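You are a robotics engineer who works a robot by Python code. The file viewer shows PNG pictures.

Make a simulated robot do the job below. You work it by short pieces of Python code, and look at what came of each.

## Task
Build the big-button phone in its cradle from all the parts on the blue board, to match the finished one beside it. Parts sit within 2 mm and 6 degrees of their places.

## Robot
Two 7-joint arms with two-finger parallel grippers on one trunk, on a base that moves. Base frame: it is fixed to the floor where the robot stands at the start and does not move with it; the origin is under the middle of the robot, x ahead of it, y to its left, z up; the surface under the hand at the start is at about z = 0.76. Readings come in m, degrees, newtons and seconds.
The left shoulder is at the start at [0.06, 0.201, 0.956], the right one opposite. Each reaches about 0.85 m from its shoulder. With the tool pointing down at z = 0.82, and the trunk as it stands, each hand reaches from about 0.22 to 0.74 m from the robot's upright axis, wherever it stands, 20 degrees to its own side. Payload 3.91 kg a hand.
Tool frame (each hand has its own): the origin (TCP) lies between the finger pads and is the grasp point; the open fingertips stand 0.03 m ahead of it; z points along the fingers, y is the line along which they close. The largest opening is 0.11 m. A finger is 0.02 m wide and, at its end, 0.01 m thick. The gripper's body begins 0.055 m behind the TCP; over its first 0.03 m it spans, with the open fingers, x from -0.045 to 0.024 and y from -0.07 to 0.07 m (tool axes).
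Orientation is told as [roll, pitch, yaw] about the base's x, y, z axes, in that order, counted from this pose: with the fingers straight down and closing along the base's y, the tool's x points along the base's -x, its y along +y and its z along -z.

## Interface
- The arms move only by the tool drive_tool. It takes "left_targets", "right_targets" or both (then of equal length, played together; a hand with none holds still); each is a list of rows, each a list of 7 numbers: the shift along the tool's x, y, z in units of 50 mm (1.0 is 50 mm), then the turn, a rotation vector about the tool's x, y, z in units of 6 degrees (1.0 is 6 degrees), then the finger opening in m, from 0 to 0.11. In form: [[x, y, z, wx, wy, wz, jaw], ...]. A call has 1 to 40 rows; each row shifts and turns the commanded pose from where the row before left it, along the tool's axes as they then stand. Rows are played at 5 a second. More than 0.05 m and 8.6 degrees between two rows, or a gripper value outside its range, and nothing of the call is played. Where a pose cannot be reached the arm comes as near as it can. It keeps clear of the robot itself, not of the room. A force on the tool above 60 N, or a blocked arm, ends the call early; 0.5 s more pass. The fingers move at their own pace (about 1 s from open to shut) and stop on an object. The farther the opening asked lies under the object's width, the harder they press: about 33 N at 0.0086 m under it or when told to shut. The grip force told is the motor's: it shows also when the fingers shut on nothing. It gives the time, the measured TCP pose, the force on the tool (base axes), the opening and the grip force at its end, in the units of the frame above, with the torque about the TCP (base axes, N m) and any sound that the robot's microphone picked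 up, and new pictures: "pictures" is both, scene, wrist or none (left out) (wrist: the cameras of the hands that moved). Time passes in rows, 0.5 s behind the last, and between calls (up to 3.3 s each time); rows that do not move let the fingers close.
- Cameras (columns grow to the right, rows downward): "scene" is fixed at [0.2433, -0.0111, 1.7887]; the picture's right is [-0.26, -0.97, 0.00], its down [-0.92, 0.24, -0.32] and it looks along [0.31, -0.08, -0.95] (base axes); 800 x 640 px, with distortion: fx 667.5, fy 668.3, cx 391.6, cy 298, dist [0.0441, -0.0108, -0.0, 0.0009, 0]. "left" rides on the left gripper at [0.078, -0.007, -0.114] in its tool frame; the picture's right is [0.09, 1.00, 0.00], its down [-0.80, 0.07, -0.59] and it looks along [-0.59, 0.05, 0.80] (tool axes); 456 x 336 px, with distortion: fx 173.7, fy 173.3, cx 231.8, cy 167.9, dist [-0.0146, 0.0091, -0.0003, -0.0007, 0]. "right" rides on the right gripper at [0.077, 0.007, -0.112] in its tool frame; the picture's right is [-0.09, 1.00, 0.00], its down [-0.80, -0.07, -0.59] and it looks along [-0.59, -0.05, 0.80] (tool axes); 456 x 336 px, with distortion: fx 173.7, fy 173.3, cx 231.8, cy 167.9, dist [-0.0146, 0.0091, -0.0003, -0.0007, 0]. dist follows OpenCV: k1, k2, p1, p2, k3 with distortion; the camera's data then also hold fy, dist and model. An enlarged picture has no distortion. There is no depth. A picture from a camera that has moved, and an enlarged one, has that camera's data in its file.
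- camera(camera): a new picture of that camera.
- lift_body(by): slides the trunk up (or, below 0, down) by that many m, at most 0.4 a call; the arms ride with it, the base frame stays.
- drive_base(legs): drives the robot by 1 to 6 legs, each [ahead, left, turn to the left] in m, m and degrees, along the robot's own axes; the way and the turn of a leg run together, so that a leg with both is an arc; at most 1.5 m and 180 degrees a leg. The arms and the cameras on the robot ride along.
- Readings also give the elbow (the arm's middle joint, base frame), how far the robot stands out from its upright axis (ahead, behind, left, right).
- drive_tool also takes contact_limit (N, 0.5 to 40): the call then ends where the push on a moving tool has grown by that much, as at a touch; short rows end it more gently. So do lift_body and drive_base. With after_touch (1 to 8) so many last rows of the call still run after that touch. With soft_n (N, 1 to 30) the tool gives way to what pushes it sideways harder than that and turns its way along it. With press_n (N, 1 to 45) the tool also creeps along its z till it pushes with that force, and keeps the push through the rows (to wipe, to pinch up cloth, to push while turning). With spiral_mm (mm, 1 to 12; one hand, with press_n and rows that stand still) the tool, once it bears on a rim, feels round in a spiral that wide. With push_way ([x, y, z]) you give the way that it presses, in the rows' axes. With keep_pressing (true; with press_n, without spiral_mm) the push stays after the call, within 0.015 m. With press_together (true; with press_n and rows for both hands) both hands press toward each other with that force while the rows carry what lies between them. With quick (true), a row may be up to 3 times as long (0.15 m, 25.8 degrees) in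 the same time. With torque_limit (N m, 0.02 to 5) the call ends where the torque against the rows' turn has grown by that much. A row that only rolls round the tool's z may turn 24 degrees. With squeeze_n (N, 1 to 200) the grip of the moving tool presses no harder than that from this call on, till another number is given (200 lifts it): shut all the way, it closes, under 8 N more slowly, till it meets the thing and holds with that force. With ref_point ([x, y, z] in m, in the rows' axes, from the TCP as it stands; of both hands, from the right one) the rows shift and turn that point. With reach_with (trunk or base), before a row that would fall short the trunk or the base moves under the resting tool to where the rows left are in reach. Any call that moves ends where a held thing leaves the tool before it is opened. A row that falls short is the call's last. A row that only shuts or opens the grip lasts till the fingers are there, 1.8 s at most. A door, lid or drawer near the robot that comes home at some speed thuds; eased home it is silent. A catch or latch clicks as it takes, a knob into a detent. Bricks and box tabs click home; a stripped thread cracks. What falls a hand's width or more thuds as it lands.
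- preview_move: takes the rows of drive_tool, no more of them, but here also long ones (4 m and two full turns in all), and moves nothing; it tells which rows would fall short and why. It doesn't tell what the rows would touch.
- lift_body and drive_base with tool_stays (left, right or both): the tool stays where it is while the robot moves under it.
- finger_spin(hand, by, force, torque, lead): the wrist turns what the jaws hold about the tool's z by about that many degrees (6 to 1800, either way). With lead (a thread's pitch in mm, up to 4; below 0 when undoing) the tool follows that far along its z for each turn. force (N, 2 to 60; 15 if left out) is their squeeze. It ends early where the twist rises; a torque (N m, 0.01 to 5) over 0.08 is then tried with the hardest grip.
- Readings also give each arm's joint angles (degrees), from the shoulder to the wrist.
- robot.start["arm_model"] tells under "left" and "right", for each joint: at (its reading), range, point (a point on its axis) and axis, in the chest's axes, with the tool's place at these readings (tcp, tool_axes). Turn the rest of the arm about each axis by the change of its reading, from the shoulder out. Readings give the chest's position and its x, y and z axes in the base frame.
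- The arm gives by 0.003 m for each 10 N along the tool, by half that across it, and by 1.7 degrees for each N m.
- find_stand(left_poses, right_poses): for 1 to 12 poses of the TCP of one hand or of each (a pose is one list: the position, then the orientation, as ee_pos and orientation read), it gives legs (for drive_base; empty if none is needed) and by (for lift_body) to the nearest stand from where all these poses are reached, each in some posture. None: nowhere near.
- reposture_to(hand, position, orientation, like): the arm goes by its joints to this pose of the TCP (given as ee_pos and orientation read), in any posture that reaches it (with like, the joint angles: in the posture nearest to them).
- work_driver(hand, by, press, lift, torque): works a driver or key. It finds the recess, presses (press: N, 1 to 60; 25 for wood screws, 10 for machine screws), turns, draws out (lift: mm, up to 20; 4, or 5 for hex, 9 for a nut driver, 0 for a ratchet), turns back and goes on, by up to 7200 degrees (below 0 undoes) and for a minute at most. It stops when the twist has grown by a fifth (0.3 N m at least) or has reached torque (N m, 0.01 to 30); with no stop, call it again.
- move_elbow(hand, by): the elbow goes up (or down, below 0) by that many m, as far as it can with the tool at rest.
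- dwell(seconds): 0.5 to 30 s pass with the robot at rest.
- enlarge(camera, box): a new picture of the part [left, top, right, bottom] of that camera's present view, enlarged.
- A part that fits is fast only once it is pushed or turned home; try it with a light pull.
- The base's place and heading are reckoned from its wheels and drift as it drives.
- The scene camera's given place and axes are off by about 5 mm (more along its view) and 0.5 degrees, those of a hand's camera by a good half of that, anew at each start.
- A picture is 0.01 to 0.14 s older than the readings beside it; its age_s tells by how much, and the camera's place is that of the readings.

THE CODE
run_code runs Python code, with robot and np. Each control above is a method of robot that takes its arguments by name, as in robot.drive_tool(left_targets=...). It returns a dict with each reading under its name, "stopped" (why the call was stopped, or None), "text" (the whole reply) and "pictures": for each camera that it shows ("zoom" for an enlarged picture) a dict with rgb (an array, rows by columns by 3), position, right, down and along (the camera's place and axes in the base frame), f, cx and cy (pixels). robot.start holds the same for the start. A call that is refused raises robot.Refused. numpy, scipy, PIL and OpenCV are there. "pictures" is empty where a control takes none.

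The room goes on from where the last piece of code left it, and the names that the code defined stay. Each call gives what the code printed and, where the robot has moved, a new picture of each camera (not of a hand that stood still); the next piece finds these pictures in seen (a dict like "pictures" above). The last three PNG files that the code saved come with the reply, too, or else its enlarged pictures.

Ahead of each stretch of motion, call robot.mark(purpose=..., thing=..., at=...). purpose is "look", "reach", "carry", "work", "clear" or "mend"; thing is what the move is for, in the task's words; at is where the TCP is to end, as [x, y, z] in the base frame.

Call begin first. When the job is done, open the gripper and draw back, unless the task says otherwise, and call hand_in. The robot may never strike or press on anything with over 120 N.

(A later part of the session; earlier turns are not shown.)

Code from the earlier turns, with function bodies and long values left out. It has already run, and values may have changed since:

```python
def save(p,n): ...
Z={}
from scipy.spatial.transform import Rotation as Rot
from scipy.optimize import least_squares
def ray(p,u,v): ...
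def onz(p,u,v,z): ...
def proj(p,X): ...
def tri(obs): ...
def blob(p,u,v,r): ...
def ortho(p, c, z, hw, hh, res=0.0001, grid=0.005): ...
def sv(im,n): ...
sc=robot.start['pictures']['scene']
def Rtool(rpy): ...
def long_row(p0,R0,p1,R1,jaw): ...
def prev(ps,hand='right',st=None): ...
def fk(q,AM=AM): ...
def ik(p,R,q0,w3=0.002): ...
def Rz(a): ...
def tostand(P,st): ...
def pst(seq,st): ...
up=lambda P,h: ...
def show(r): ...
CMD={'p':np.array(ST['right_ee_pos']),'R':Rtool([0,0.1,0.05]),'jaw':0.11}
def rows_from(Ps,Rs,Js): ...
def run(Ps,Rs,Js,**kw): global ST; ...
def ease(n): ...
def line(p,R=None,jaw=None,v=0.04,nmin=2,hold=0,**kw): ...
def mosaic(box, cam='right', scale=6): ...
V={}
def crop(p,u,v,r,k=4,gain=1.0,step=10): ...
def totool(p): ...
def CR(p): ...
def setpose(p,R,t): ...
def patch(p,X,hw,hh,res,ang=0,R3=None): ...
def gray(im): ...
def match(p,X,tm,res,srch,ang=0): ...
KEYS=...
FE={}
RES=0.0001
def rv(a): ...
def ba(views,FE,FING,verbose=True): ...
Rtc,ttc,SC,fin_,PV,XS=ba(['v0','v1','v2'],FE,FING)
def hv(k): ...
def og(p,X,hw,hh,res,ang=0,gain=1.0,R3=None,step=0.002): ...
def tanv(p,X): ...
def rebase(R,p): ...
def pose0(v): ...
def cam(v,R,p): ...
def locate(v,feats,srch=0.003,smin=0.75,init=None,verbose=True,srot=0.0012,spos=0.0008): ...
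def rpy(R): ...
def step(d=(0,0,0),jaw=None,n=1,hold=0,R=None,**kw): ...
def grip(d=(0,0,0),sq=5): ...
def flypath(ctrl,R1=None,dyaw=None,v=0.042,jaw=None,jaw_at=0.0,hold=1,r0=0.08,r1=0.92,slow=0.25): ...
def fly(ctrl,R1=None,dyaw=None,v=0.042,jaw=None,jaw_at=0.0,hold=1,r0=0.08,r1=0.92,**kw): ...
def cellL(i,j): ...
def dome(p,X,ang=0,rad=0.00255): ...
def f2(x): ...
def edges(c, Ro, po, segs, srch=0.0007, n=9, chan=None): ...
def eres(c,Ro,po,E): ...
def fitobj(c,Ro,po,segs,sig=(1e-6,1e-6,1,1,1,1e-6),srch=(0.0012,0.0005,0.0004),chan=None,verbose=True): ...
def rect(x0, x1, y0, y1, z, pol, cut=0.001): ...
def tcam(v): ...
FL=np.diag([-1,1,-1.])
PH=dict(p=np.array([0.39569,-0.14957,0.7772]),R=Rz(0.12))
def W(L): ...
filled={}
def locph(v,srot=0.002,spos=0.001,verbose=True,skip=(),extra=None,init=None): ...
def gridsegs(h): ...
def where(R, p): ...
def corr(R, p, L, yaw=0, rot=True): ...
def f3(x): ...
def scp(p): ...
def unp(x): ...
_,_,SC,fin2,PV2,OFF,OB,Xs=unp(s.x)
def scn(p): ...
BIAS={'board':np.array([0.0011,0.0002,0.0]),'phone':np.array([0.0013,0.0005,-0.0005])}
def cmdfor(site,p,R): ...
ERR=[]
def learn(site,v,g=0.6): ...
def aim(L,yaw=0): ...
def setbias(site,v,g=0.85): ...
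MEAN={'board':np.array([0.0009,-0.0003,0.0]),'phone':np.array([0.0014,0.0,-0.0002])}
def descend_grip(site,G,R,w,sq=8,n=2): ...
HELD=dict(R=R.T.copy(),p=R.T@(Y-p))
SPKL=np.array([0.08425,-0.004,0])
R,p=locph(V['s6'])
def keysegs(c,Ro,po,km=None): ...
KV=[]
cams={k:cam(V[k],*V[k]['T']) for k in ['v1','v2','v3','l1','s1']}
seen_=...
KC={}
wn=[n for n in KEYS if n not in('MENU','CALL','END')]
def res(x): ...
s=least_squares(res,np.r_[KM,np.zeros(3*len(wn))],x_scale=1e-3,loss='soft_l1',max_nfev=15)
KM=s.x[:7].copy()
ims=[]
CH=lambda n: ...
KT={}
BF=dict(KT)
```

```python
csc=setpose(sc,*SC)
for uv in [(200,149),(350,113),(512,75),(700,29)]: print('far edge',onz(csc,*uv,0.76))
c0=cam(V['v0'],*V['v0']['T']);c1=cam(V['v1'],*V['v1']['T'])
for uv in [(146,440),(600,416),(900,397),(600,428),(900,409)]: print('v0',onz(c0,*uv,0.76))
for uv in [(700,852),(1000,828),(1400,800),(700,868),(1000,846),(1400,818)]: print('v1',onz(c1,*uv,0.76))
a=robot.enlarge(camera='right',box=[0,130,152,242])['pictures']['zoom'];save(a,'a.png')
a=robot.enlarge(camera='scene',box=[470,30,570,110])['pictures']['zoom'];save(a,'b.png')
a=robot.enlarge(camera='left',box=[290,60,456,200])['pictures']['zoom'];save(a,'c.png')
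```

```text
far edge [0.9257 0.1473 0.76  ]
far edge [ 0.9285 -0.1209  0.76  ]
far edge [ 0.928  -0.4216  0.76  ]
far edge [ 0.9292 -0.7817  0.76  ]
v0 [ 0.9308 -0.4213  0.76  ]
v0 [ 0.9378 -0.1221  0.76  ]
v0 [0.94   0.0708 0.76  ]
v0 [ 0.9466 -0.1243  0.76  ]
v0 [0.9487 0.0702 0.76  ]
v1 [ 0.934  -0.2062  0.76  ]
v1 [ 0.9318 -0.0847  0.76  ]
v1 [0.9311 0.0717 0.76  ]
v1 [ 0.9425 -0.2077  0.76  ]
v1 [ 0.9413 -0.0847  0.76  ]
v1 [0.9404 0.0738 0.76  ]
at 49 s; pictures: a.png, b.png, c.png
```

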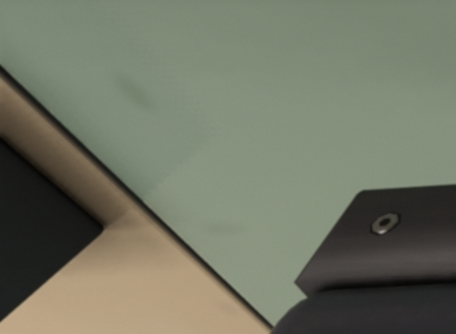

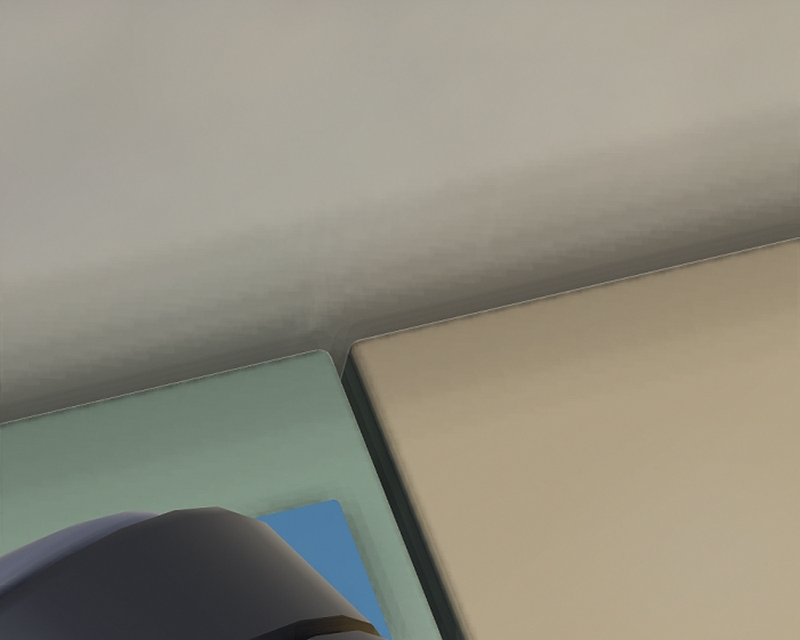

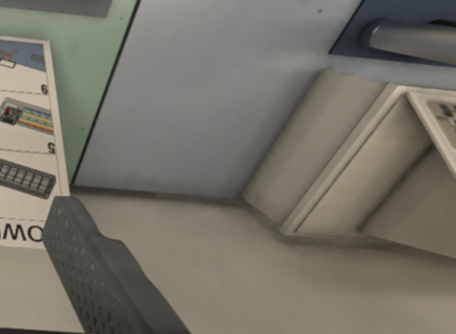

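```python
KH=0.0063;KTOP=0.0064
CELL={'CALL':(0,0),'MENU':(0,1),'END':(0,2),'1':(1,0),'2':(1,1),'3':(1,2),'4':(2,0),'5':(2,1),'6':(2,2),'7':(3,0),'8':(3,1),'9':(3,2),'*':(4,0),'0':(4,1),'#':(4,2)}
def hitbox(A,B,lo,hi):
    d=B-A
    with np.errstate(divide='ignore',invalid='ignore'):
        t1=(np.array(lo)-A)/d;t2=(np.array(hi)-A)/d
    a=np.minimum(t1,t2).max(1);b=np.maximum(t1,t2).min(1)
    return (a<b)&(b>0.002)&(a<1)
def hidden(X,R,p,w,m=0.001,own=None,held=None):
    X=np.atleast_2d(X);Xt=(X-p)@R;h=np.zeros(len(X),bool);w=w/2
    for lo,hi in [((-0.0102-m,w-m,-0.06),(0.0102+m,w+0.0105+m,0.0305)),((-0.0102-m,-w-0.0105-m,-0.06),(0.0102+m,-w+m,0.0305)),((-0.012-m,w-m,-0.06),(0.012+m,w+0.017+m,0.008)),((-0.012-m,-w-0.017-m,-0.06),(0.012+m,-w+m,0.008)),((-0.05,-0.07,-0.13),(0.026+m,0.07,-0.054))]+([held] if held else []):
        h|=hitbox(Xt,ttc[None],lo,hi)
    return h
def hid_keys(X,cpos,m=0.0005,own=None):
    X=np.atleast_2d(X);h=np.zeros(len(X),bool)
    for ij,n in filled.items():
        if n==own: continue
        c=W(cellL(*ij));h|=hitbox(X,cpos[None],c+[-0.0052-m,-0.0077-m,0],c+[0.0052+m,0.0077+m,0.0065])
    return h
PK={}   # placed keys' legends in the phone's frame
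XB,YR,HR=-0.03515,0.0284,0.00205
def rimsegs():
    return [((XB,-0.021+0.007*k,HR),(XB,-0.014+0.007*k,HR),-1) for k in range(6)]
def locph(v,verbose=True,skip=(),heldbox=True,usedomes=True):
    R0,p0=pose0(v);R,p=R0,p0;w=v['width']
    for it in range(3):
        hb=None
        if heldbox and HELD.get('box') is not None: hb=HELD['box']
        c=cam(v,R,p);X=[];U=[];nm=[];sg=[];cp=c['position']
        for i in range(5):
            for j in range(3):
                if (i,j) in filled or (i,j) in skip or not usedomes: continue
                P=W(cellL(i,j));ring=P+0.003*np.array([[1,0,0],[-1,0,0],[0,1,0],[0,-1,0]])
                if hidden(ring,R,p,w,0.0003,held=hb).any() or hid_keys(ring,cp,0).any(): continue
                d=dome(c,P)
                if d: X.append(P);U.append(d[0]);nm.append((i,j));sg.append(0.2)
        for n,f in PK.items():
            P=W(f['L']);ring=P+np.array([[.004,.0065,0],[-.004,.0065,0],[.004,-.0065,0],[-.004,-.0065,0]])
            uv=proj(c,ring)
            if hidden(ring,R,p,w,0.0002,held=hb).any() or uv.min()<3 or uv[:,0].max()>v['rgb'].shape[1]-3 or uv[:,1].max()>v['rgb'].shape[0]-3: continue
            uv,s,Y=match(c,P,f['tm'],RES,0.0025 if it==0 else 0.0009,f['ang']+rpy(PH['R']@FL)[2])
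            if 0.8<s<0.9999: X.append(P);U.append(uv);nm.append(n);sg.append(0.5)
        X=np.array(X).reshape(-1,3);U=np.array(U).reshape(-1,2);sg=np.array(sg)
        E=[]
        if it>0 or len(X)<2:
            S=[]
            for A,B,pol in gridsegs(0.0014):
                A=np.array(A);B=np.array(B)
                for a,b in((0,.33),(.33,.67),(.67,1)):
                    P=W(np.array([A+(B-A)*a,A+(B-A)*b]))
                    if not(hidden(P,R,p,w,0.001,held=hb).any() or hid_keys(P,cp,0.0012).any()): S.append((A+(B-A)*a,A+(B-A)*b,2))
            E=edges(c,PH['R'],PH['p'],S,0.0015 if it==0 else 0.0005,n=1)
        def res(x):
            cc=cam(v,rv(x[:3])@R0,p0+x[3:])
            return np.r_[((proj(cc,X)-U)/sg[:,None]).ravel() if len(X) else [],eres(cc,PH['R'],PH['p'],E)/0.7 if E else [],x[:3]/np.array([0.0008,0.0008,0.002]),x[3:]/0.0007]
        s=least_squares(res,np.r_[Rot.from_matrix(R@R0.T).as_rotvec(),p-p0],x_scale=1e-3,loss='soft_l1')
        R,p=rv(s.x[:3])@R0,p0+s.x[3:]
    e=s.fun[:2*len(X)].reshape(-1,2)*sg[:,None];ee=s.fun[2*len(X):-6]*0.7
    cov=np.linalg.inv(s.jac.T@s.jac)
    if verbose: print(' locph pts',len(X),'rms %.2f'%(np.sqrt((e**2).mean()) if len(X) else 0),'edges',len(E),'med %.2f'%(np.median(np.abs(ee)) if E else 0),'sd',(np.sqrt(np.diag(cov))[3:]*1000).round(2),'rpy',rpy(R).round(2),'vs readings',(s.x[3:]*1000).round(2),np.degrees(s.x[2]).round(2),'vs cmd',((p-v['cmdp'])*1000).round(2),'bad',[(n,q.round(1).tolist()) for n,q in zip(nm,e) if np.abs(q).max()>0.9])
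    v['T']=(R,p);return R,p
HELD['box']=None
for k in ['s4','s6']:
    locph(V[k]);locph(V[k],usedomes=False)
# clearance from the sample phone and the wall
GP=np.array([[x,y,z] for x in(-0.011,0.011) for y in(-0.026,0,0.026) for z in(0.035,0,-0.03)]+[[x,y,-0.055] for x in(-0.047,-0.01,0.03) for y in(-0.062,-0.03,0,0.03,0.062)]+[[0.088+a,0.008+b,-0.13+c_] for a in(-.025,.025) for b in(-.025,.025) for c_ in(0.03,)])
xs_=np.arange(0.52,0.6751,0.005);OBST=np.array([[x,y,z] for x in xs_ for y in np.arange(-0.075,0.0251,0.005) for z in np.arange(min(0.862,0.787+(x-0.52)*0.56),0.76,-0.01)])
from scipy.spatial import cKDTree
OT=cKDTree(OBST)
def clearance(Ps,Rs):
    P=np.array(Ps);Q=np.concatenate([p+GP@R.T for p,R in zip(P,Rs)]+[(a+b)/2+GP@R.T for a,b,R in zip(P[:-1],P[1:],Rs)])
    return OT.query(Q)[0].min(),0.935-Q[:,0].max()
def transfer(q,Q,dyaw=None,jaw=None,up0=0.02,up1=0.02,**kw):
    p=CMD['p'];best=None;u=(q-p)*[1,1,0]
    endc=min(clearance([p,p],[CMD['R']]*2)[0],clearance([q,q],[Q]*2)[0])
    for h in(0.05,0.065,0.08,0.1,0.125):
        for dy in(0,-0.03,-0.06,-0.09,-0.12):
            a=p+u*0.1+[0,0,h];b=q-u*0.1+[0,0,h]
            if p[0]>q[0]: a=a+[0,dy,0]
            else: b=b+[0,dy,0]
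            ctrl=[p+[0,0,up0],a,b,q+[0,0,up1],q]
            Ps,Rs,Js=flypath(ctrl,Q,dyaw,jaw=jaw,jaw_at=0.08,hold=0,r0=0.06,r1=0.93)
            cl=clearance(Ps,Rs);L=np.linalg.norm(np.diff(np.array([p]+Ps),axis=0),axis=1).sum()
            if cl[0]>=min(0.022,endc-0.002) and cl[1]>0.012 and (best is None or L<best[0]): best=(L,Ps,Rs,Js,cl,h,dy)
    if best is None: print('NO PATH');return None
    L,Ps,Rs,Js,cl,h,dy=best
    t=robot.preview_move(right_targets=rows_from(Ps,Rs,Js))['text']
    if 'every row' not in t: print('NOT MOVED',t);return None
    print(' path %.2f m rows %d clear %.3f wall %.3f'%(L,len(Ps),*cl))
    return run(Ps,Rs,Js,**kw)
```

```text
locph pts 6 rms 0.09 edges 47 med 0.22 sd [0.03 0.05 0.11] rpy [ 0.39 -0.47  0.08] vs readings [-0.26  0.37 -0.63] 0.02 vs cmd [ 1.46  0.57 -0.16] bad []
 locph pts 0 rms 0.00 edges 47 med 0.10 sd [0.04 0.07 0.17] rpy [ 0.39 -0.47  0.04] vs readings [-0.24  0.35 -0.69] -0.03 vs cmd [ 1.47  0.54 -0.23] bad []
 locph pts 6 rms 0.11 edges 48 med 0.23 sd [0.03 0.05 0.1 ] rpy [ 0.13 -0.5   0.06] vs readings [ 0.58  0.31 -0.18] 0.03 vs cmd [0.77 0.07 0.11] bad []
 locph pts 0 rms 0.00 edges 48 med 0.08 sd [0.03 0.07 0.16] rpy [ 0.14 -0.51  0.02] vs readings [ 0.6   0.28 -0.24] -0.01 vs cmd [0.78 0.04 0.05] bad []
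at 49 s; pictures: none, as the robot has not moved
```

```python
def vis_feats(v,excl=()):
    R,p=pose0(v);out={}
    for n,f in BF.items():
        if n in excl: continue
        ring=f['X']+np.array([[.004,.0065,0],[-.004,.0065,0],[.004,-.0065,0],[-.004,-.0065,0]])@Rz(f['ang']).T
        uv=proj(cam(v,R,p),ring)
        if uv.min()<8 or uv[:,0].max()>v['rgb'].shape[1]-8 or uv[:,1].max()>v['rgb'].shape[0]-8: continue
        if hidden(ring,R,p,v['width'],0.0).any(): continue
        out[n]=f
    return out
BB=[120,65,345,185]
CUR={}
def key_reach(n,yaw=None,off=0.004,ov=0.0023,dyaw=None):
    a=KEYS[n][3];yaw=a if yaw is None else yaw
    G=KT[n]['X']+Rz(a)@[-off,0,0]+[0,0,0.03-ov]
    CUR.update(n=n,G=G,Rg=Rtool([0,0,yaw+0.1]),yaw=yaw)
    robot.mark(purpose='reach',thing='the %s key'%n,at=G.tolist())
    BIAS['board']=MEAN['board'].copy()
    q,Q=cmdfor('board',G+[0,0,ov+0.005],CUR['Rg'])
    if transfer(q,Q,dyaw=dyaw,jaw=0.0205) is None: return False
    v=V['hov']=mosaic(BB);F=vis_feats(v);F[n]=BF[n]
    locate(v,F,srot=0.0008);learn('board',v,0);setbias('board',v,0.7)
    return True
def inhand(v,n,R,p):
    c=cam(v,R,p);X=KT[n]['X']
    tm=KT[n]['tm'][:,4:-4]
    uv,s_,Y=match(c,X,tm,RES,0.0025,KT[n]['ang'])
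    print(' key match %.2f'%s_,'moved',((Y-X)*1000).round(2),'in tool',(R.T@(Y-p)*1000).round(2))
    Rk=Rz(KEYS[n][3]+round((rpy(R)[2]-CUR['yaw']+180)%360-180,3))
    HELD.update(R=R.T@Rk,p=R.T@(Y-p));h=HELD['p']
    HELD['box']=(h+[-0.0062,-0.0085,-0.0003],h+[0.0062,0.0085,0.0066])
    return og(c,Y,0.016,0.014,0.00005,gain=1.5,R3=Rk)
def key_grip(sq=2):
    n=CUR['n']
    q,Q=cmdfor('board',CUR['G'],CUR['Rg']);p=CMD['p'];s=ease(2)
    r=run([p+(q-p)*k for k in s]+[q],[Q]*3,[CMD['jaw']]*2+[0.0],squeeze_n=sq)
    v=V['grip']=mosaic(BB)
    R,p=locate(v,vis_feats(v,[n]),srot=0.0008);learn('board',v,0)
    return inhand(v,n,R,p)
if key_reach('END'):
    sv(V['hov']['rgb'],'a.png')
    sv(key_grip(),'b.png')
```

```text
path 0.41 m rows 13 clear 0.031 wall 0.039
t 51.9 stop None cmd [ 0.8487 -0.0863  0.8126] meas-cmd mm [-0.2  0.8  1. ] ori [0.0, -0.3, -0.1] F [-0.5, 0.3, -0.1] w 0.0198 0.0 q [13.5, 57.7, -13.4, 74.1, -11.1, 42.0, -12.2] trunk 1.1051
["right joints allow a turn about the tool's z of: [220.0, -190.0]"]
locate n 9 rms px 0.19 p [848.51 -85.38 813.6 ] rpy [ 0.02 -0.27 -0.08] vs readings [ 0.14  0.07 -0.44] [-0.01 -0.01 -0.02] vs cmd [-0.18  0.91  0.98] bad []
t 54.6 stop None cmd [ 0.8494 -0.0871  0.8046] meas-cmd mm [ 0.9 -0.6  1.5] ori [-0.2, 0.0, -0.1] F [-0.2, -0.7, -0.4] w 0.0143 4.4 q [13.7, 59.1, -13.6, 72.8, -11.2, 42.1, -12.0] trunk 1.1051
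["right joints allow a turn about the tool's z of: [220.0, -190.0]"]
locate n 7 rms px 0.22 p [850.4  -86.4  805.51] rpy [-0.25  0.05 -0.07] vs readings [-0.31  0.33 -0.63] [-0.05  0.   -0.02] vs cmd [0.96 0.73 0.87] bad []
 key match 0.92 moved [ 1.34 -0.06  0.  ] in tool [-4.55 -0.12 27.89]
at 55 s; pictures: scene, right, a.png, b.png
```

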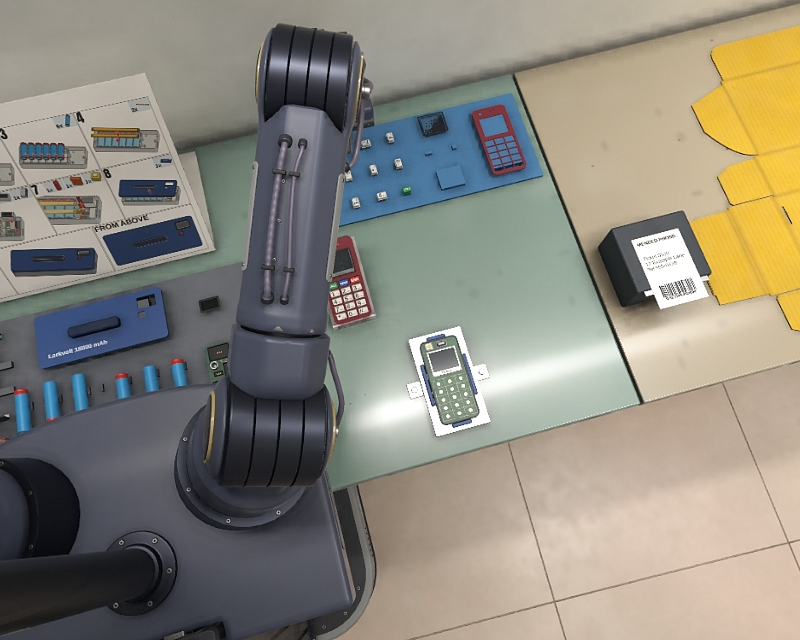

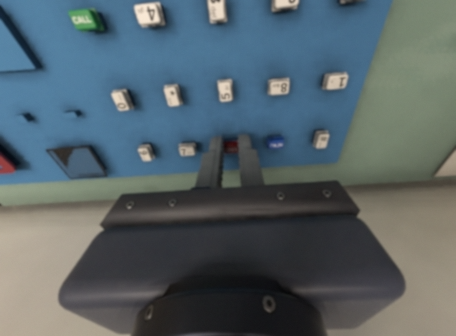

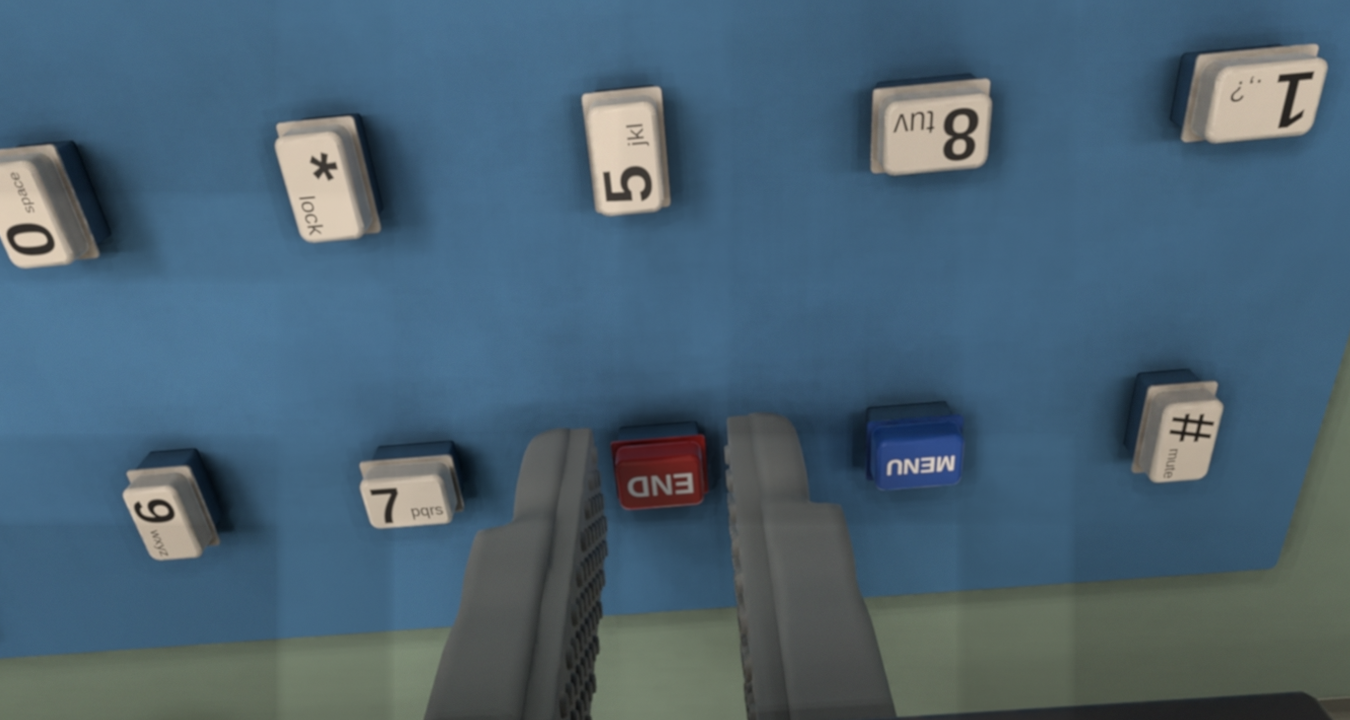

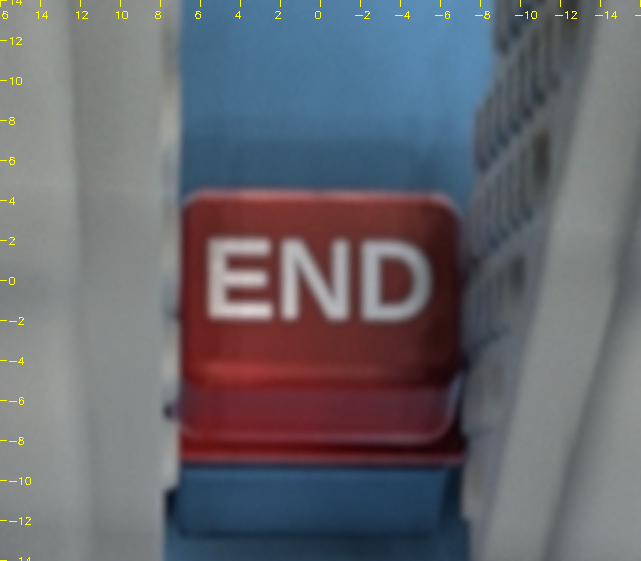

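```python
step([0,0,-0.0008],n=1)
v=V['grip']=mosaic(BB)
R,p=locate(v,vis_feats(v,['END']),srot=0.0008);learn('board',v,0)
sv(inhand(v,'END',R,p),'b.png')
```

```text
t 54.9 stop None cmd [ 0.8494 -0.0871  0.8038] meas-cmd mm [ 0.9 -0.8  2.3] ori [-0.2, 0.0, -0.1] F [-0.2, -0.3, -0.6] w 0.0143 4.8 q [13.7, 59.1, -13.5, 72.9, -11.2, 42.1, -12.0] trunk 1.1051
["right joints allow a turn about the tool's z of: [220.0, -180.0]"]
locate n 7 rms px 0.22 p [850.27 -86.61 805.56] rpy [-0.25  0.05 -0.07] vs readings [-0.39  0.28 -0.58] [-0.04  0.   -0.02] vs cmd [0.83 0.52 1.72] bad []
 key match 0.92 moved [ 1.24 -0.27  0.  ] in tool [-4.58 -0.12 27.93]
at 55 s; pictures: scene, b.png
```

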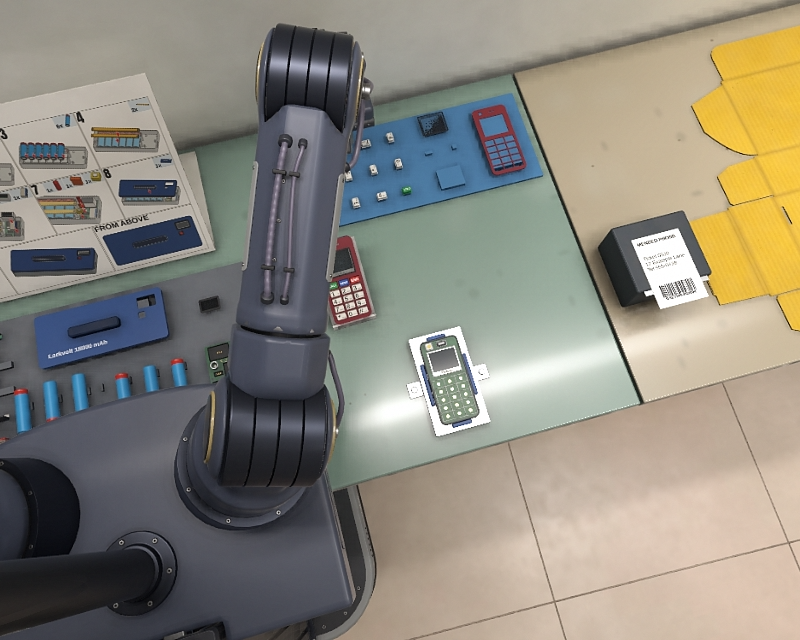

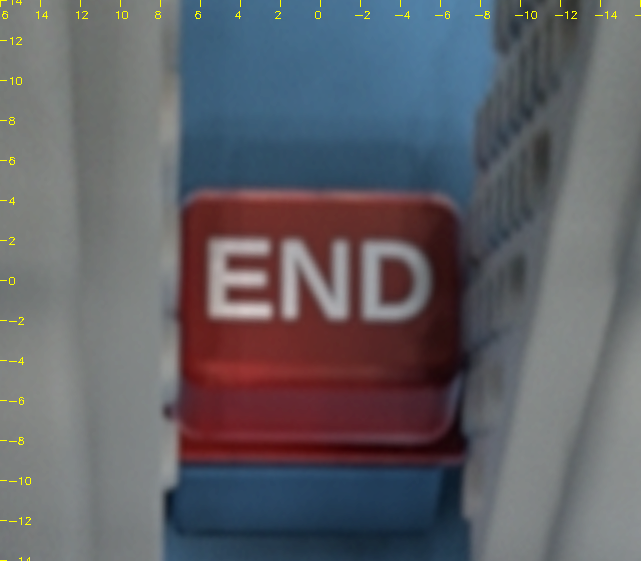

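```python
r=robot.dwell(seconds=0.8);print([l for l in r['text'].split('\n') if l.startswith(('right','clock'))]);ST=r
v=V['grip']=mosaic(BB)
R,p=locate(v,vis_feats(v,['END']),srot=0.0008)
sv(inhand(v,'END',R,p),'b.png')
for e in ERR: print(e[0],e[1].round(2),e[2].round(2))
```

```text
['clock: 55.7', 'right_ee_pos: [0.8503, -0.0879, 0.8061]', 'right_orientation: [-0.2, 0.0, -0.1]', 'right_contact_force: [0.8, 0.3, 1.0]', 'right_mean force: [-0.2, 0.18, -0.04]', 'right_torque: [0.01, 0.02, 0.0]', 'right_width: 0.0143', 'right_grip_force: 4.2', 'right_joint angles: [13.7, 59.1, -13.6, 72.8, -11.2, 42.1, -12.0]', 'right_elbow: [0.6443, -0.043, 1.2452]']
locate n 7 rms px 0.22 p [850.29 -86.59 805.56] rpy [-0.25  0.05 -0.07] vs readings [-0.42  0.29 -0.58] [-0.05  0.   -0.02] vs cmd [0.85 0.54 1.72] bad []
 key match 0.92 moved [ 1.26 -0.25  0.  ] in tool [-4.58 -0.12 27.93]
board [0.7  0.   1.02] [ 0.15 -0.37  0.15]
board [1.48 0.07 0.53] [ 0.02 -0.13  0.19]
board [ 1.14 -0.48  0.36] [ 0.07 -0.51  0.19]
phone [ 1.98 -0.86  1.06] [ 0.   -0.21  0.05]
phone [ 2.07 -0.86  0.43] [ 0.03 -0.21 -0.01]
phone [ 2.34 -1.07  0.35] [ 0.   -0.26 -0.01]
phone [ 2.43 -0.55 -0.18] [ 0.02 -0.13 -0.07]
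board [ 0.15 -1.31 -1.14] [ 0.09 -0.13  0.08]
board [ 0.21 -0.68  0.32] [ 0.04 -0.47  0.09]
board [ 0.26 -0.95  0.39] [ 0.16 -0.46  0.11]
phone [ 1.86  0.97 -0.14] [ 0.18 -0.22  0.3 ]
phone [ 0.95  0.17 -0.46] [ 0.18 -0.12  0.27]
phone [0.76 0.09 0.1 ] [-0.08 -0.25  0.29]
board [-0.18  0.91  0.98] [ 0.   -0.37 -0.1 ]
board [0.96 0.73 0.87] [-0.27 -0.05 -0.09]
board [0.83 0.52 1.72] [-0.27 -0.05 -0.09]
at 56 s; pictures: scene, b.png
```

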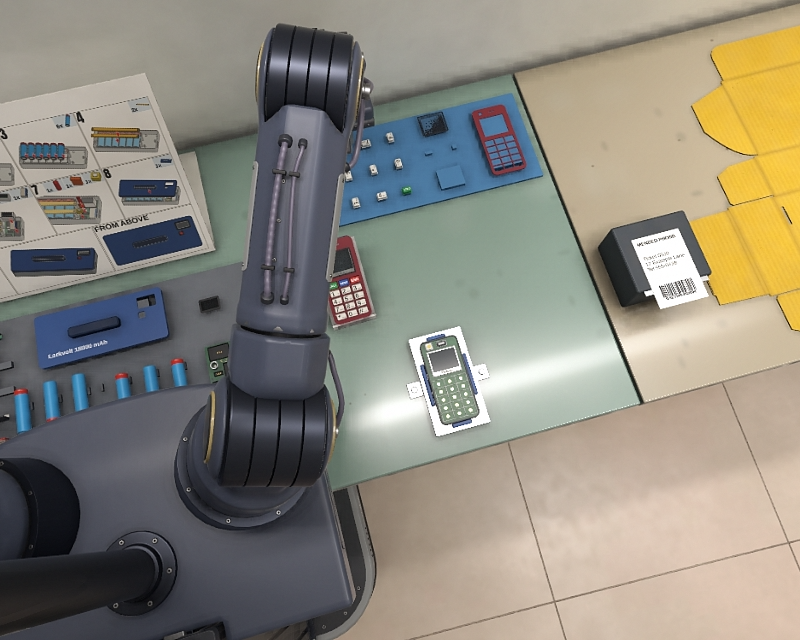

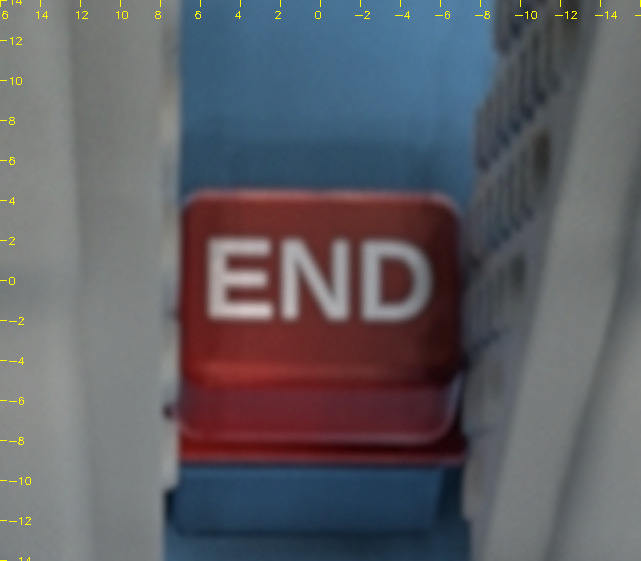

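```python
step([0,0,-0.0007],n=1,hold=2)
print(ST.get('right_mean force'))
v=V['grip']=mosaic(BB)
R,p=locate(v,vis_feats(v,['END']),srot=0.0008);learn('board',v,0)
sv(inhand(v,'END',R,p),'b.png')
```

```text
t 56.4 stop None cmd [ 0.8494 -0.0871  0.8031] meas-cmd mm [ 2.9 -1.1  2.1] ori [-0.2, -0.1, -0.1] F [-0.4, -0.1, 1.8] w 0.0143 4.5 q [13.8, 59.3, -13.5, 72.6, -11.2, 42.1, -12.1] trunk 1.1051
["right joints allow a turn about the tool's z of: [220.0, -180.0]"]
[0.05, 0.15, 1.47]
locate n 7 rms px 0.24 p [851.14 -87.05 804.67] rpy [-0.26 -0.02 -0.06] vs readings [-1.29  0.81 -0.42] [-0.06  0.01 -0.02] vs cmd [1.7  0.08 1.53] bad []
 key match 0.92 moved [ 1.63 -0.66  0.  ] in tool [-4.07 -0.07 27.05]
at 56 s; pictures: scene, b.png
```

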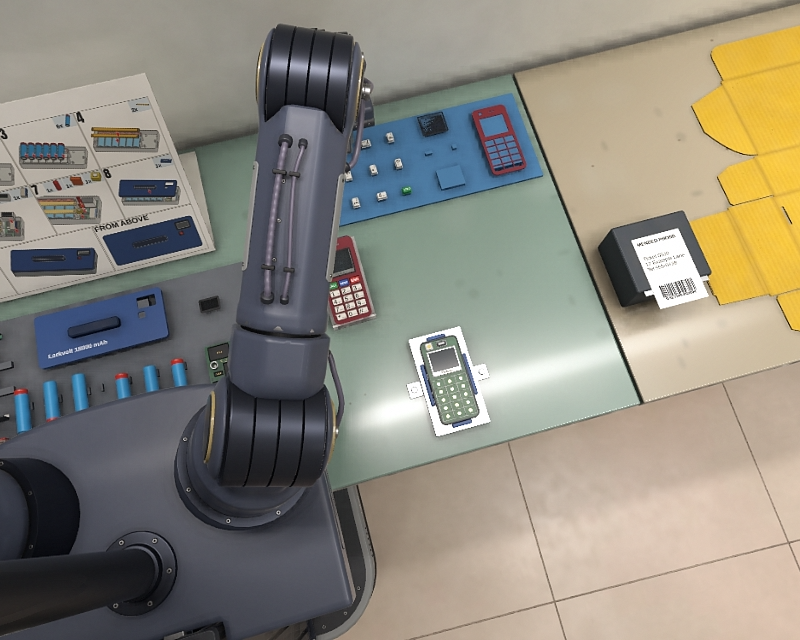

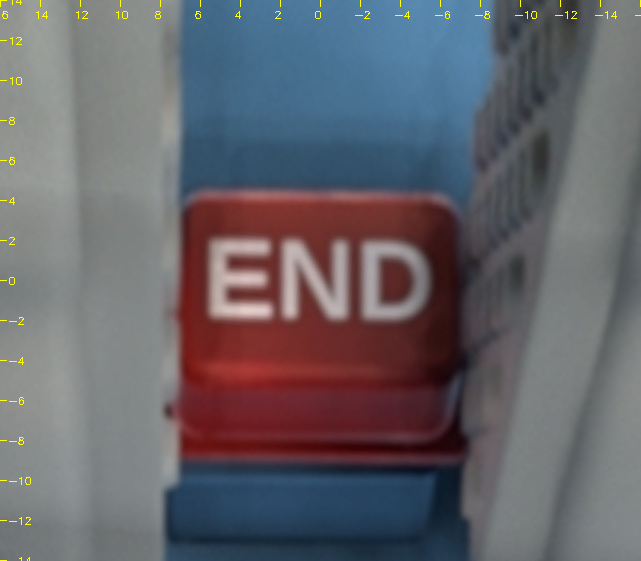

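```python
def kerr(R,p,L):
    w,e=where(R,p);d=w-np.array(L)*1000
    print(' >> key off by x %.2f y %.2f, underside %.2f mm, rpy'%(d[0],d[1],w[2]-KH*1000),e.round(2),'tips %.2f'%((p[2]-0.03-PH['p'][2])*1000))
    return d,e
PB=[185,75,280,170]
def plook(box=None):
    v=V['ph']=mosaic(box or PB);R,p=locph(v);learn('phone',v,0)
    n=CUR['n'];c=cam(v,R,p)
    d,e=kerr(R,p,cellL(*CELL[n]));CUR.update(d=d,e=e,R=R,p=p)
    return v
def slipcheck(v):
    n=CUR['n'];R,p=v['T'];X=p+R@HELD['p']
    uv,s_,Y=match(cam(v,R,p),X,KT[n]['tm'][:,4:-4],RES,0.0025,rpy(R@HELD['R']@FL)[2])
    if Y is None: print(' NO KEY SEEN');return None
    d=R.T@(Y-X);print(' slip',(d*1000).round(2),'%.2f'%s_);return d
def pview(v,z=0.0014):
    return og(cam(v,*v['T']),W(cellL(*CELL[CUR['n']])+[0,0,z]),0.02,0.016,0.00005,gain=1.4,R3=PH['R'])
def goto_h(h,n=2,g=0.85,hold=0):
    # lower the held key so that its underside is h above the board, centred on its cell
    R,p=V['ph']['T'];setbias('phone',V['ph'],g)
    t,Rg=aim(cellL(*CELL[CUR['n']])+[0,0,KH+h]);q,Q=cmdfor('phone',t,Rg)
    return step(q-CMD['p'],R=Q,n=n,hold=hold)
def key_carry(dyaw=None,h=0.0085):
    n=CUR['n'];BIAS['phone']=MEAN['phone'].copy()
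    t,Rg=aim(cellL(*CELL[n])+[0,0,KH+h]);q,Q=cmdfor('phone',t,Rg)
    robot.mark(purpose='carry',thing='the %s key'%n,at=(t-[0,0,h]).tolist())
    if transfer(q,Q,dyaw=dyaw) is None: return False
    v=plook();d=slipcheck(v)
    return d is not None and np.abs(d).max()<0.0004
MEAN['board']=np.array([0.0006,0.0,0.0005]);MEAN['phone']=np.array([0.0011,0.0002,-0.0001])
if key_carry():
    a=pview(V['ph'])
    goto_h(0.0024);plook()
    sv(np.hstack([a,pview(V['ph'])]),'a.png')
```

```text
path 0.48 m rows 15 clear 0.033 wall 0.039
t 59.8 stop None cmd [ 0.4151 -0.1671  0.8191] meas-cmd mm [ 1.8 -0.7  1.3] ori [-0.2, -0.1, -0.2] F [0.1, -0.5, 0.3] w 0.0143 5.1 q [72.3, 27.0, -7.3, 131.7, -21.1, 1.5, -57.2] trunk 1.1045
["right joints allow a turn about the tool's z of: [330.0, -180.0]"]
 locph pts 13 rms 0.10 edges 93 med 0.17 sd [0.04 0.03 0.07] rpy [-0.23 -0.13  0.02] vs readings [-0.17  0.68 -0.46] 0.07 vs cmd [1.3  0.06 0.22] bad []
 >> key off by x 0.25 y -0.12, underside 8.83 mm, rpy [ 0.03 -0.11  0.17] tips 12.17
 slip [ 0.02  0.   -0.  ] 0.93
t 60.5 stop None cmd [ 0.4149 -0.167   0.8128] meas-cmd mm [ 1.6 -0.5  0.3] ori [-0.1, -0.1, -0.2] F [-0.4, 0.0, 0.1] w 0.0143 4.5 q [71.9, 28.7, -7.9, 131.3, -21.1, 0.3, -57.1] trunk 1.1045
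["right joints allow a turn about the tool's z of: [360.0, -250.0]"]
 locph pts 12 rms 0.10 edges 86 med 0.24 sd [0.03 0.03 0.07] rpy [-0.17 -0.13 -0.  ] vs readings [-0.7   0.65 -0.56] 0.11 vs cmd [ 1.16  0.08 -0.54] bad []
 >> key off by x -0.06 y 0.05, underside 1.70 mm, rpy [ 0.09 -0.11  0.15] tips 5.03
at 60 s; pictures: scene, right, a.png
```

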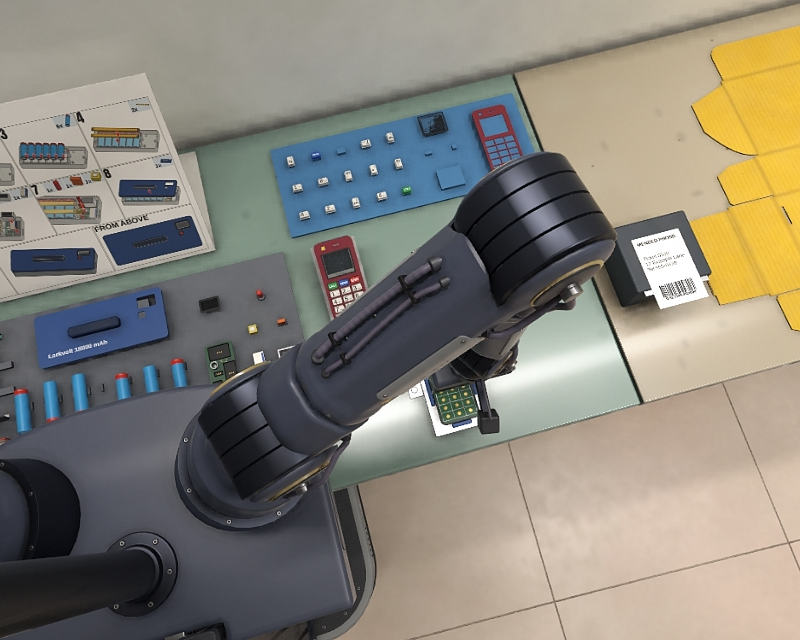

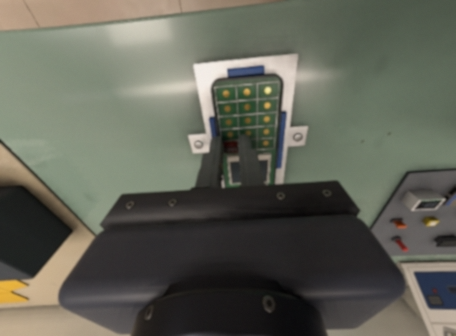

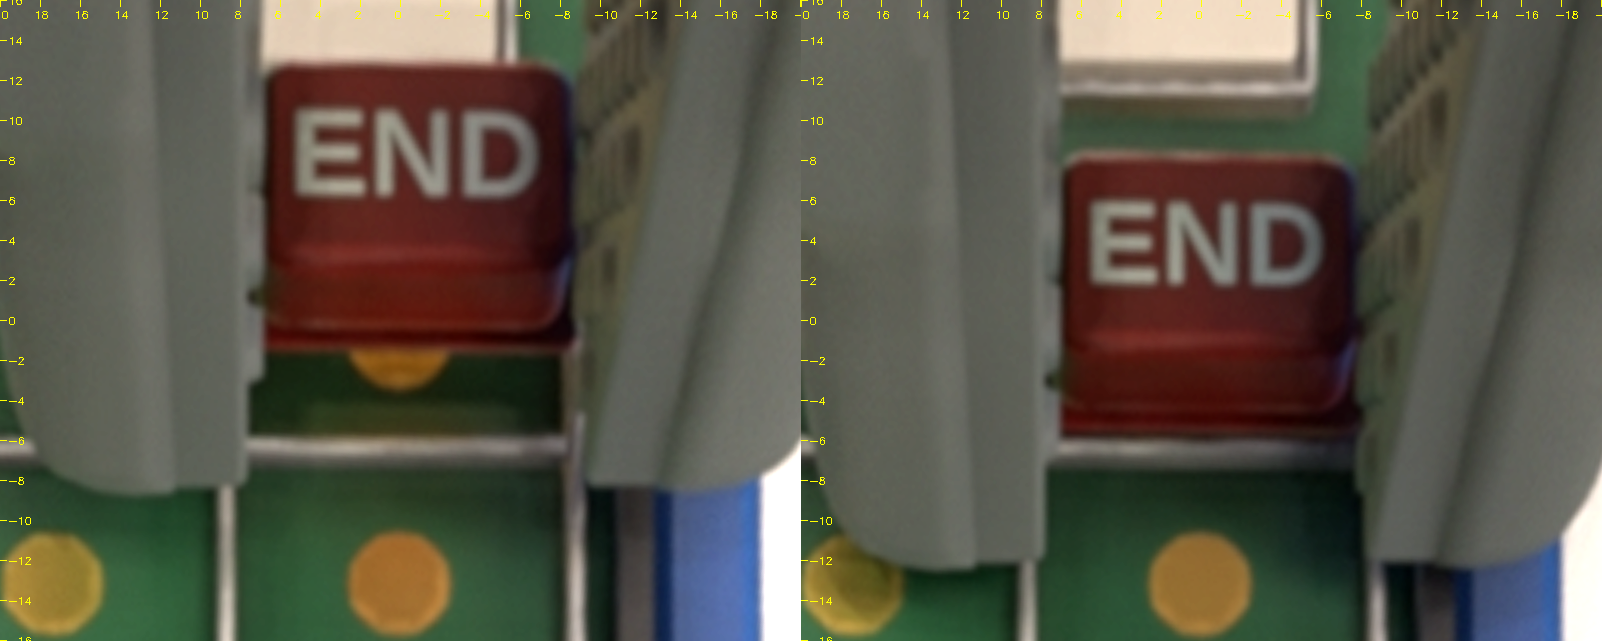

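```python
def key_release(d=(0,0,-0.0001)):
    n=CUR['n'];robot.mark(purpose='clear',thing='the %s key'%n,at=(CMD['p']+BIAS['phone']).tolist())
    step(d,jaw=0.0185,n=1)
    return key_verify()
def key_verify():
    n=CUR['n'];HELD['box']=None;filled[CELL[n]]=n
    v=V['rel']=mosaic(PB);R,p=locph(v);learn('phone',v,0);c=cam(v,R,p)
    L=cellL(*CELL[n])+[0,0,KTOP];a=rpy(PH['R']@FL)[2]
    uv,s_,Y=match(c,W(L),KT[n]['tm'],RES,0.003,a)
    if Y is None: print(' KEY NOT FOUND');return pview(v,KTOP)
    Lk=PH['R'].T@(Y-PH['p']);print(' == %s seated? legend off by'%n,((Lk-L)*1000).round(2),'score %.2f'%s_)
    PK[n]=dict(L=Lk,tm=KT[n]['tm'],ang=0)
    return pview(v,KTOP)
goto_h(0.0003,n=1);plook();a=pview(V['ph'])
if CUR['d'][2]-KH*1000<1.0:
    b=key_release();sv(np.hstack([a,b]),'a.png')
else: sv(a,'a.png')
```

```text
t 60.9 stop None cmd [ 0.415  -0.167   0.8113] meas-cmd mm [0.9 0.1 0.6] ori [-0.2, -0.1, -0.2] F [0.1, -0.3, 0.0] w 0.0143 4.9 q [71.7, 28.8, -8.1, 131.3, -21.1, 0.1, -57.0] trunk 1.1045
["right joints allow a turn about the tool's z of: [360.0, -250.0]"]
 locph pts 12 rms 0.11 edges 86 med 0.26 sd [0.03 0.03 0.07] rpy [-0.27 -0.15  0.03] vs readings [ 0.01  0.33 -0.02] 0.2 vs cmd [1.3  0.18 0.37] bad []
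 >> key off by x 0.21 y 0.10, underside 1.15 mm, rpy [-0.01 -0.13  0.18] tips 4.49
at 61 s; pictures: scene, a.png
```

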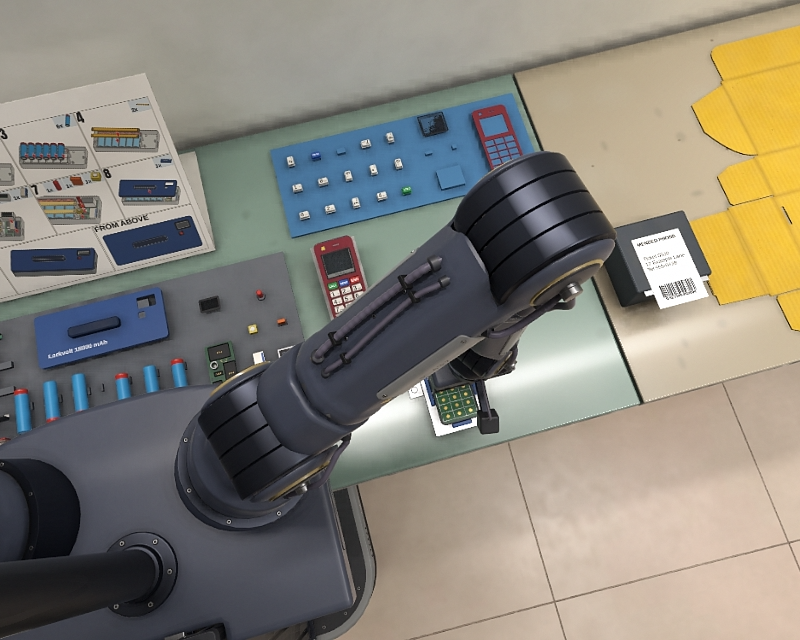

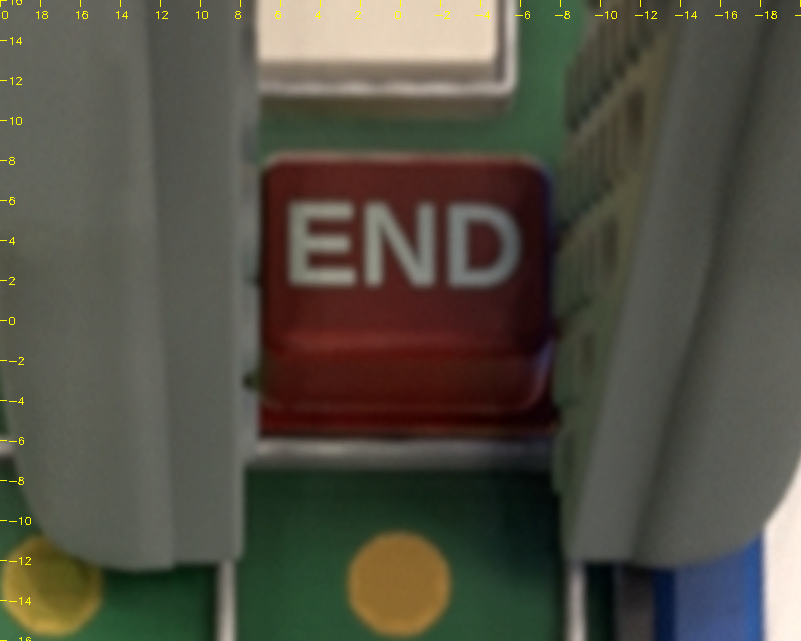

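```python
sv(key_release((-0.0001,0,-0.0007)),'a.png')
```

```text
t 61.8 stop None cmd [ 0.4149 -0.167   0.8106] meas-cmd mm [ 1.3  0.2 -0.4] ori [-0.2, -0.1, -0.2] F [-0.3, -0.6, 0.0] w 0.0183 0.1 q [71.8, 29.2, -8.2, 131.3, -21.1, -0.2, -57.0] trunk 1.1045
["right joints allow a turn about the tool's z of: [360.0, -250.0]"]
 locph pts 12 rms 0.10 edges 84 med 0.26 sd [0.03 0.03 0.06] rpy [-0.21 -0.12  0.05] vs readings [-0.52 -0.13 -0.3 ] 0.13 vs cmd [ 0.55  0.35 -0.38] bad []
 == END seated? legend off by [-0.02 -0.07 -0.  ] score 0.96
at 62 s; pictures: scene, right, a.png
```

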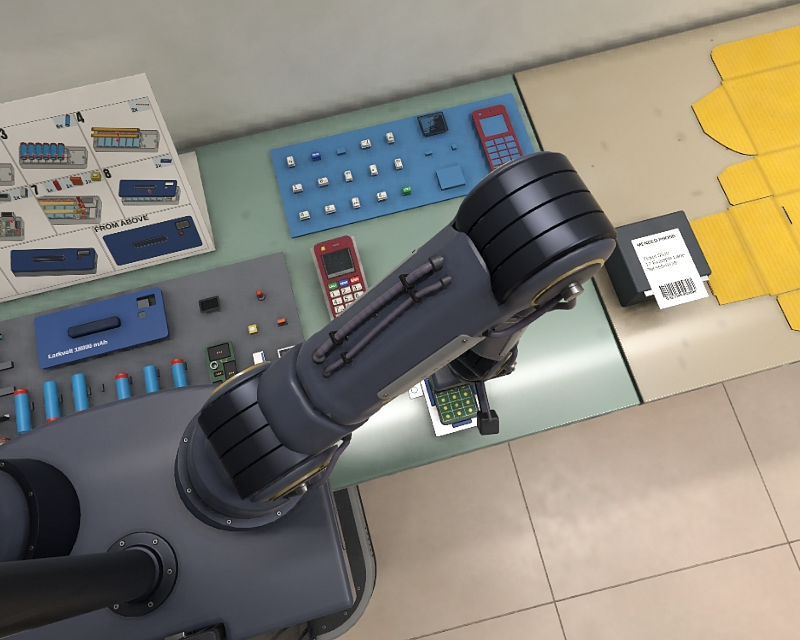

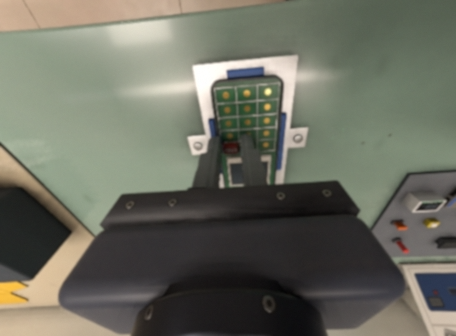

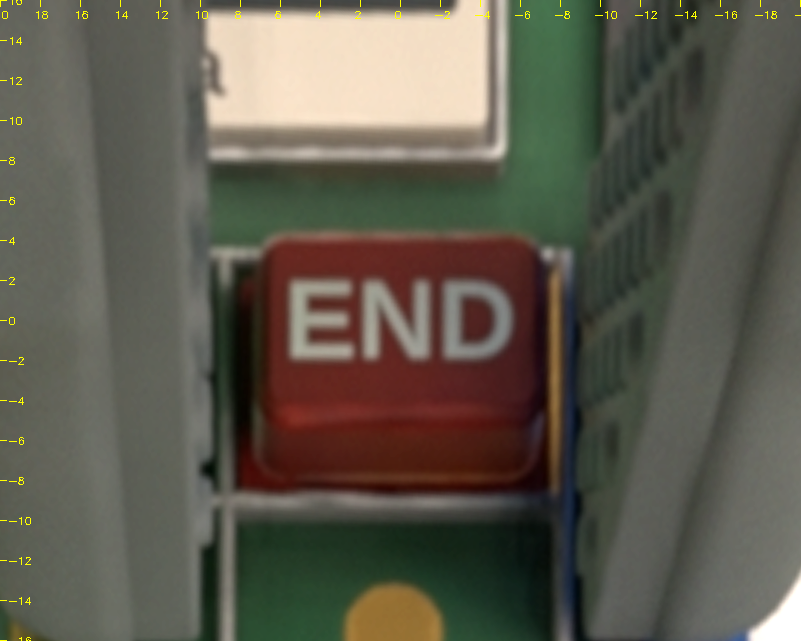

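```python
def key_grip(sq=2):
    global ST
    n=CUR['n']
    q,Q=cmdfor('board',CUR['G'],CUR['Rg']);p=CMD['p']
    r=run([p+(q-p)*0.6,q],[Q]*2,[CMD['jaw'],0.0],squeeze_n=sq)
    for _ in range(3):
        if ST['right_width']<0.0149 and ST['right_grip_force']>1.5: break
        ST=robot.dwell(seconds=0.6)
    print(' width',ST['right_width'],'grip',ST['right_grip_force'],'t',ST['clock'])
    v=V['grip']=mosaic(BB)
    R,p=locate(v,vis_feats(v,[n]),srot=0.0008);learn('board',v,0)
    return inhand(v,n,R,p)
def phone_pic(name='c.png'):
    Z['s']=robot.enlarge(camera='scene',box=[405,330,500,430])['pictures']['zoom'];save(Z['s'],name)
BF.pop('END')
if key_reach('CALL',dyaw=-180):
    sv(V['hov']['rgb'],'a.png');phone_pic()
    sv(key_grip(),'b.png')
```

```text
path 0.38 m rows 32 clear 0.049 wall 0.069
t 68.4 stop None cmd [ 0.7529 -0.1746  0.8121] meas-cmd mm [ 0.3 -0.3 -0.5] ori [-0.1, 0.1, -179.8] F [0.8, -0.4, -0.9] w 0.0203 0.1 q [1.8, 63.2, -56.5, 86.2, 48.2, 43.7, 113.7] trunk 1.1046
["right joints allow a turn about the tool's z of: [70.0, -360.0]"]
locate n 5 rms px 0.25 p [ 753.61 -174.7   812.48] rpy [  -0.03    0.02 -179.79] vs readings [1.36 0.34 0.08] [-0.02 -0.   -0.05] vs cmd [ 0.75 -0.12  0.36] bad []
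t 70.1 stop None cmd [ 0.7528 -0.1745  0.8049] meas-cmd mm [0.7 0.2 1.6] ori [-0.1, 0.0, 179.8] F [0.7, -0.6, 0.0] w 0.0146 0.0 q [1.9, 64.6, -56.9, 86.0, 50.1, 43.6, 113.0] trunk 1.1046
["right joints allow a turn about the tool's z of: [70.0, -360.0]"]
 width 0.014 grip 3.3 t 70.8
locate n 4 rms px 0.26 p [ 753.52 -174.4   805.1 ] rpy [ -0.1    0.02 179.86] vs readings [ 1.06  1.17 -0.65] [-0.01 -0.   -0.04] vs cmd [0.77 0.1  0.18] bad []
 key match 0.88 moved [-0.81  0.47  0.  ] in tool [-4.89 -0.22 27.48]
at 71 s; pictures: scene, right, a.png, c.png, b.png
```

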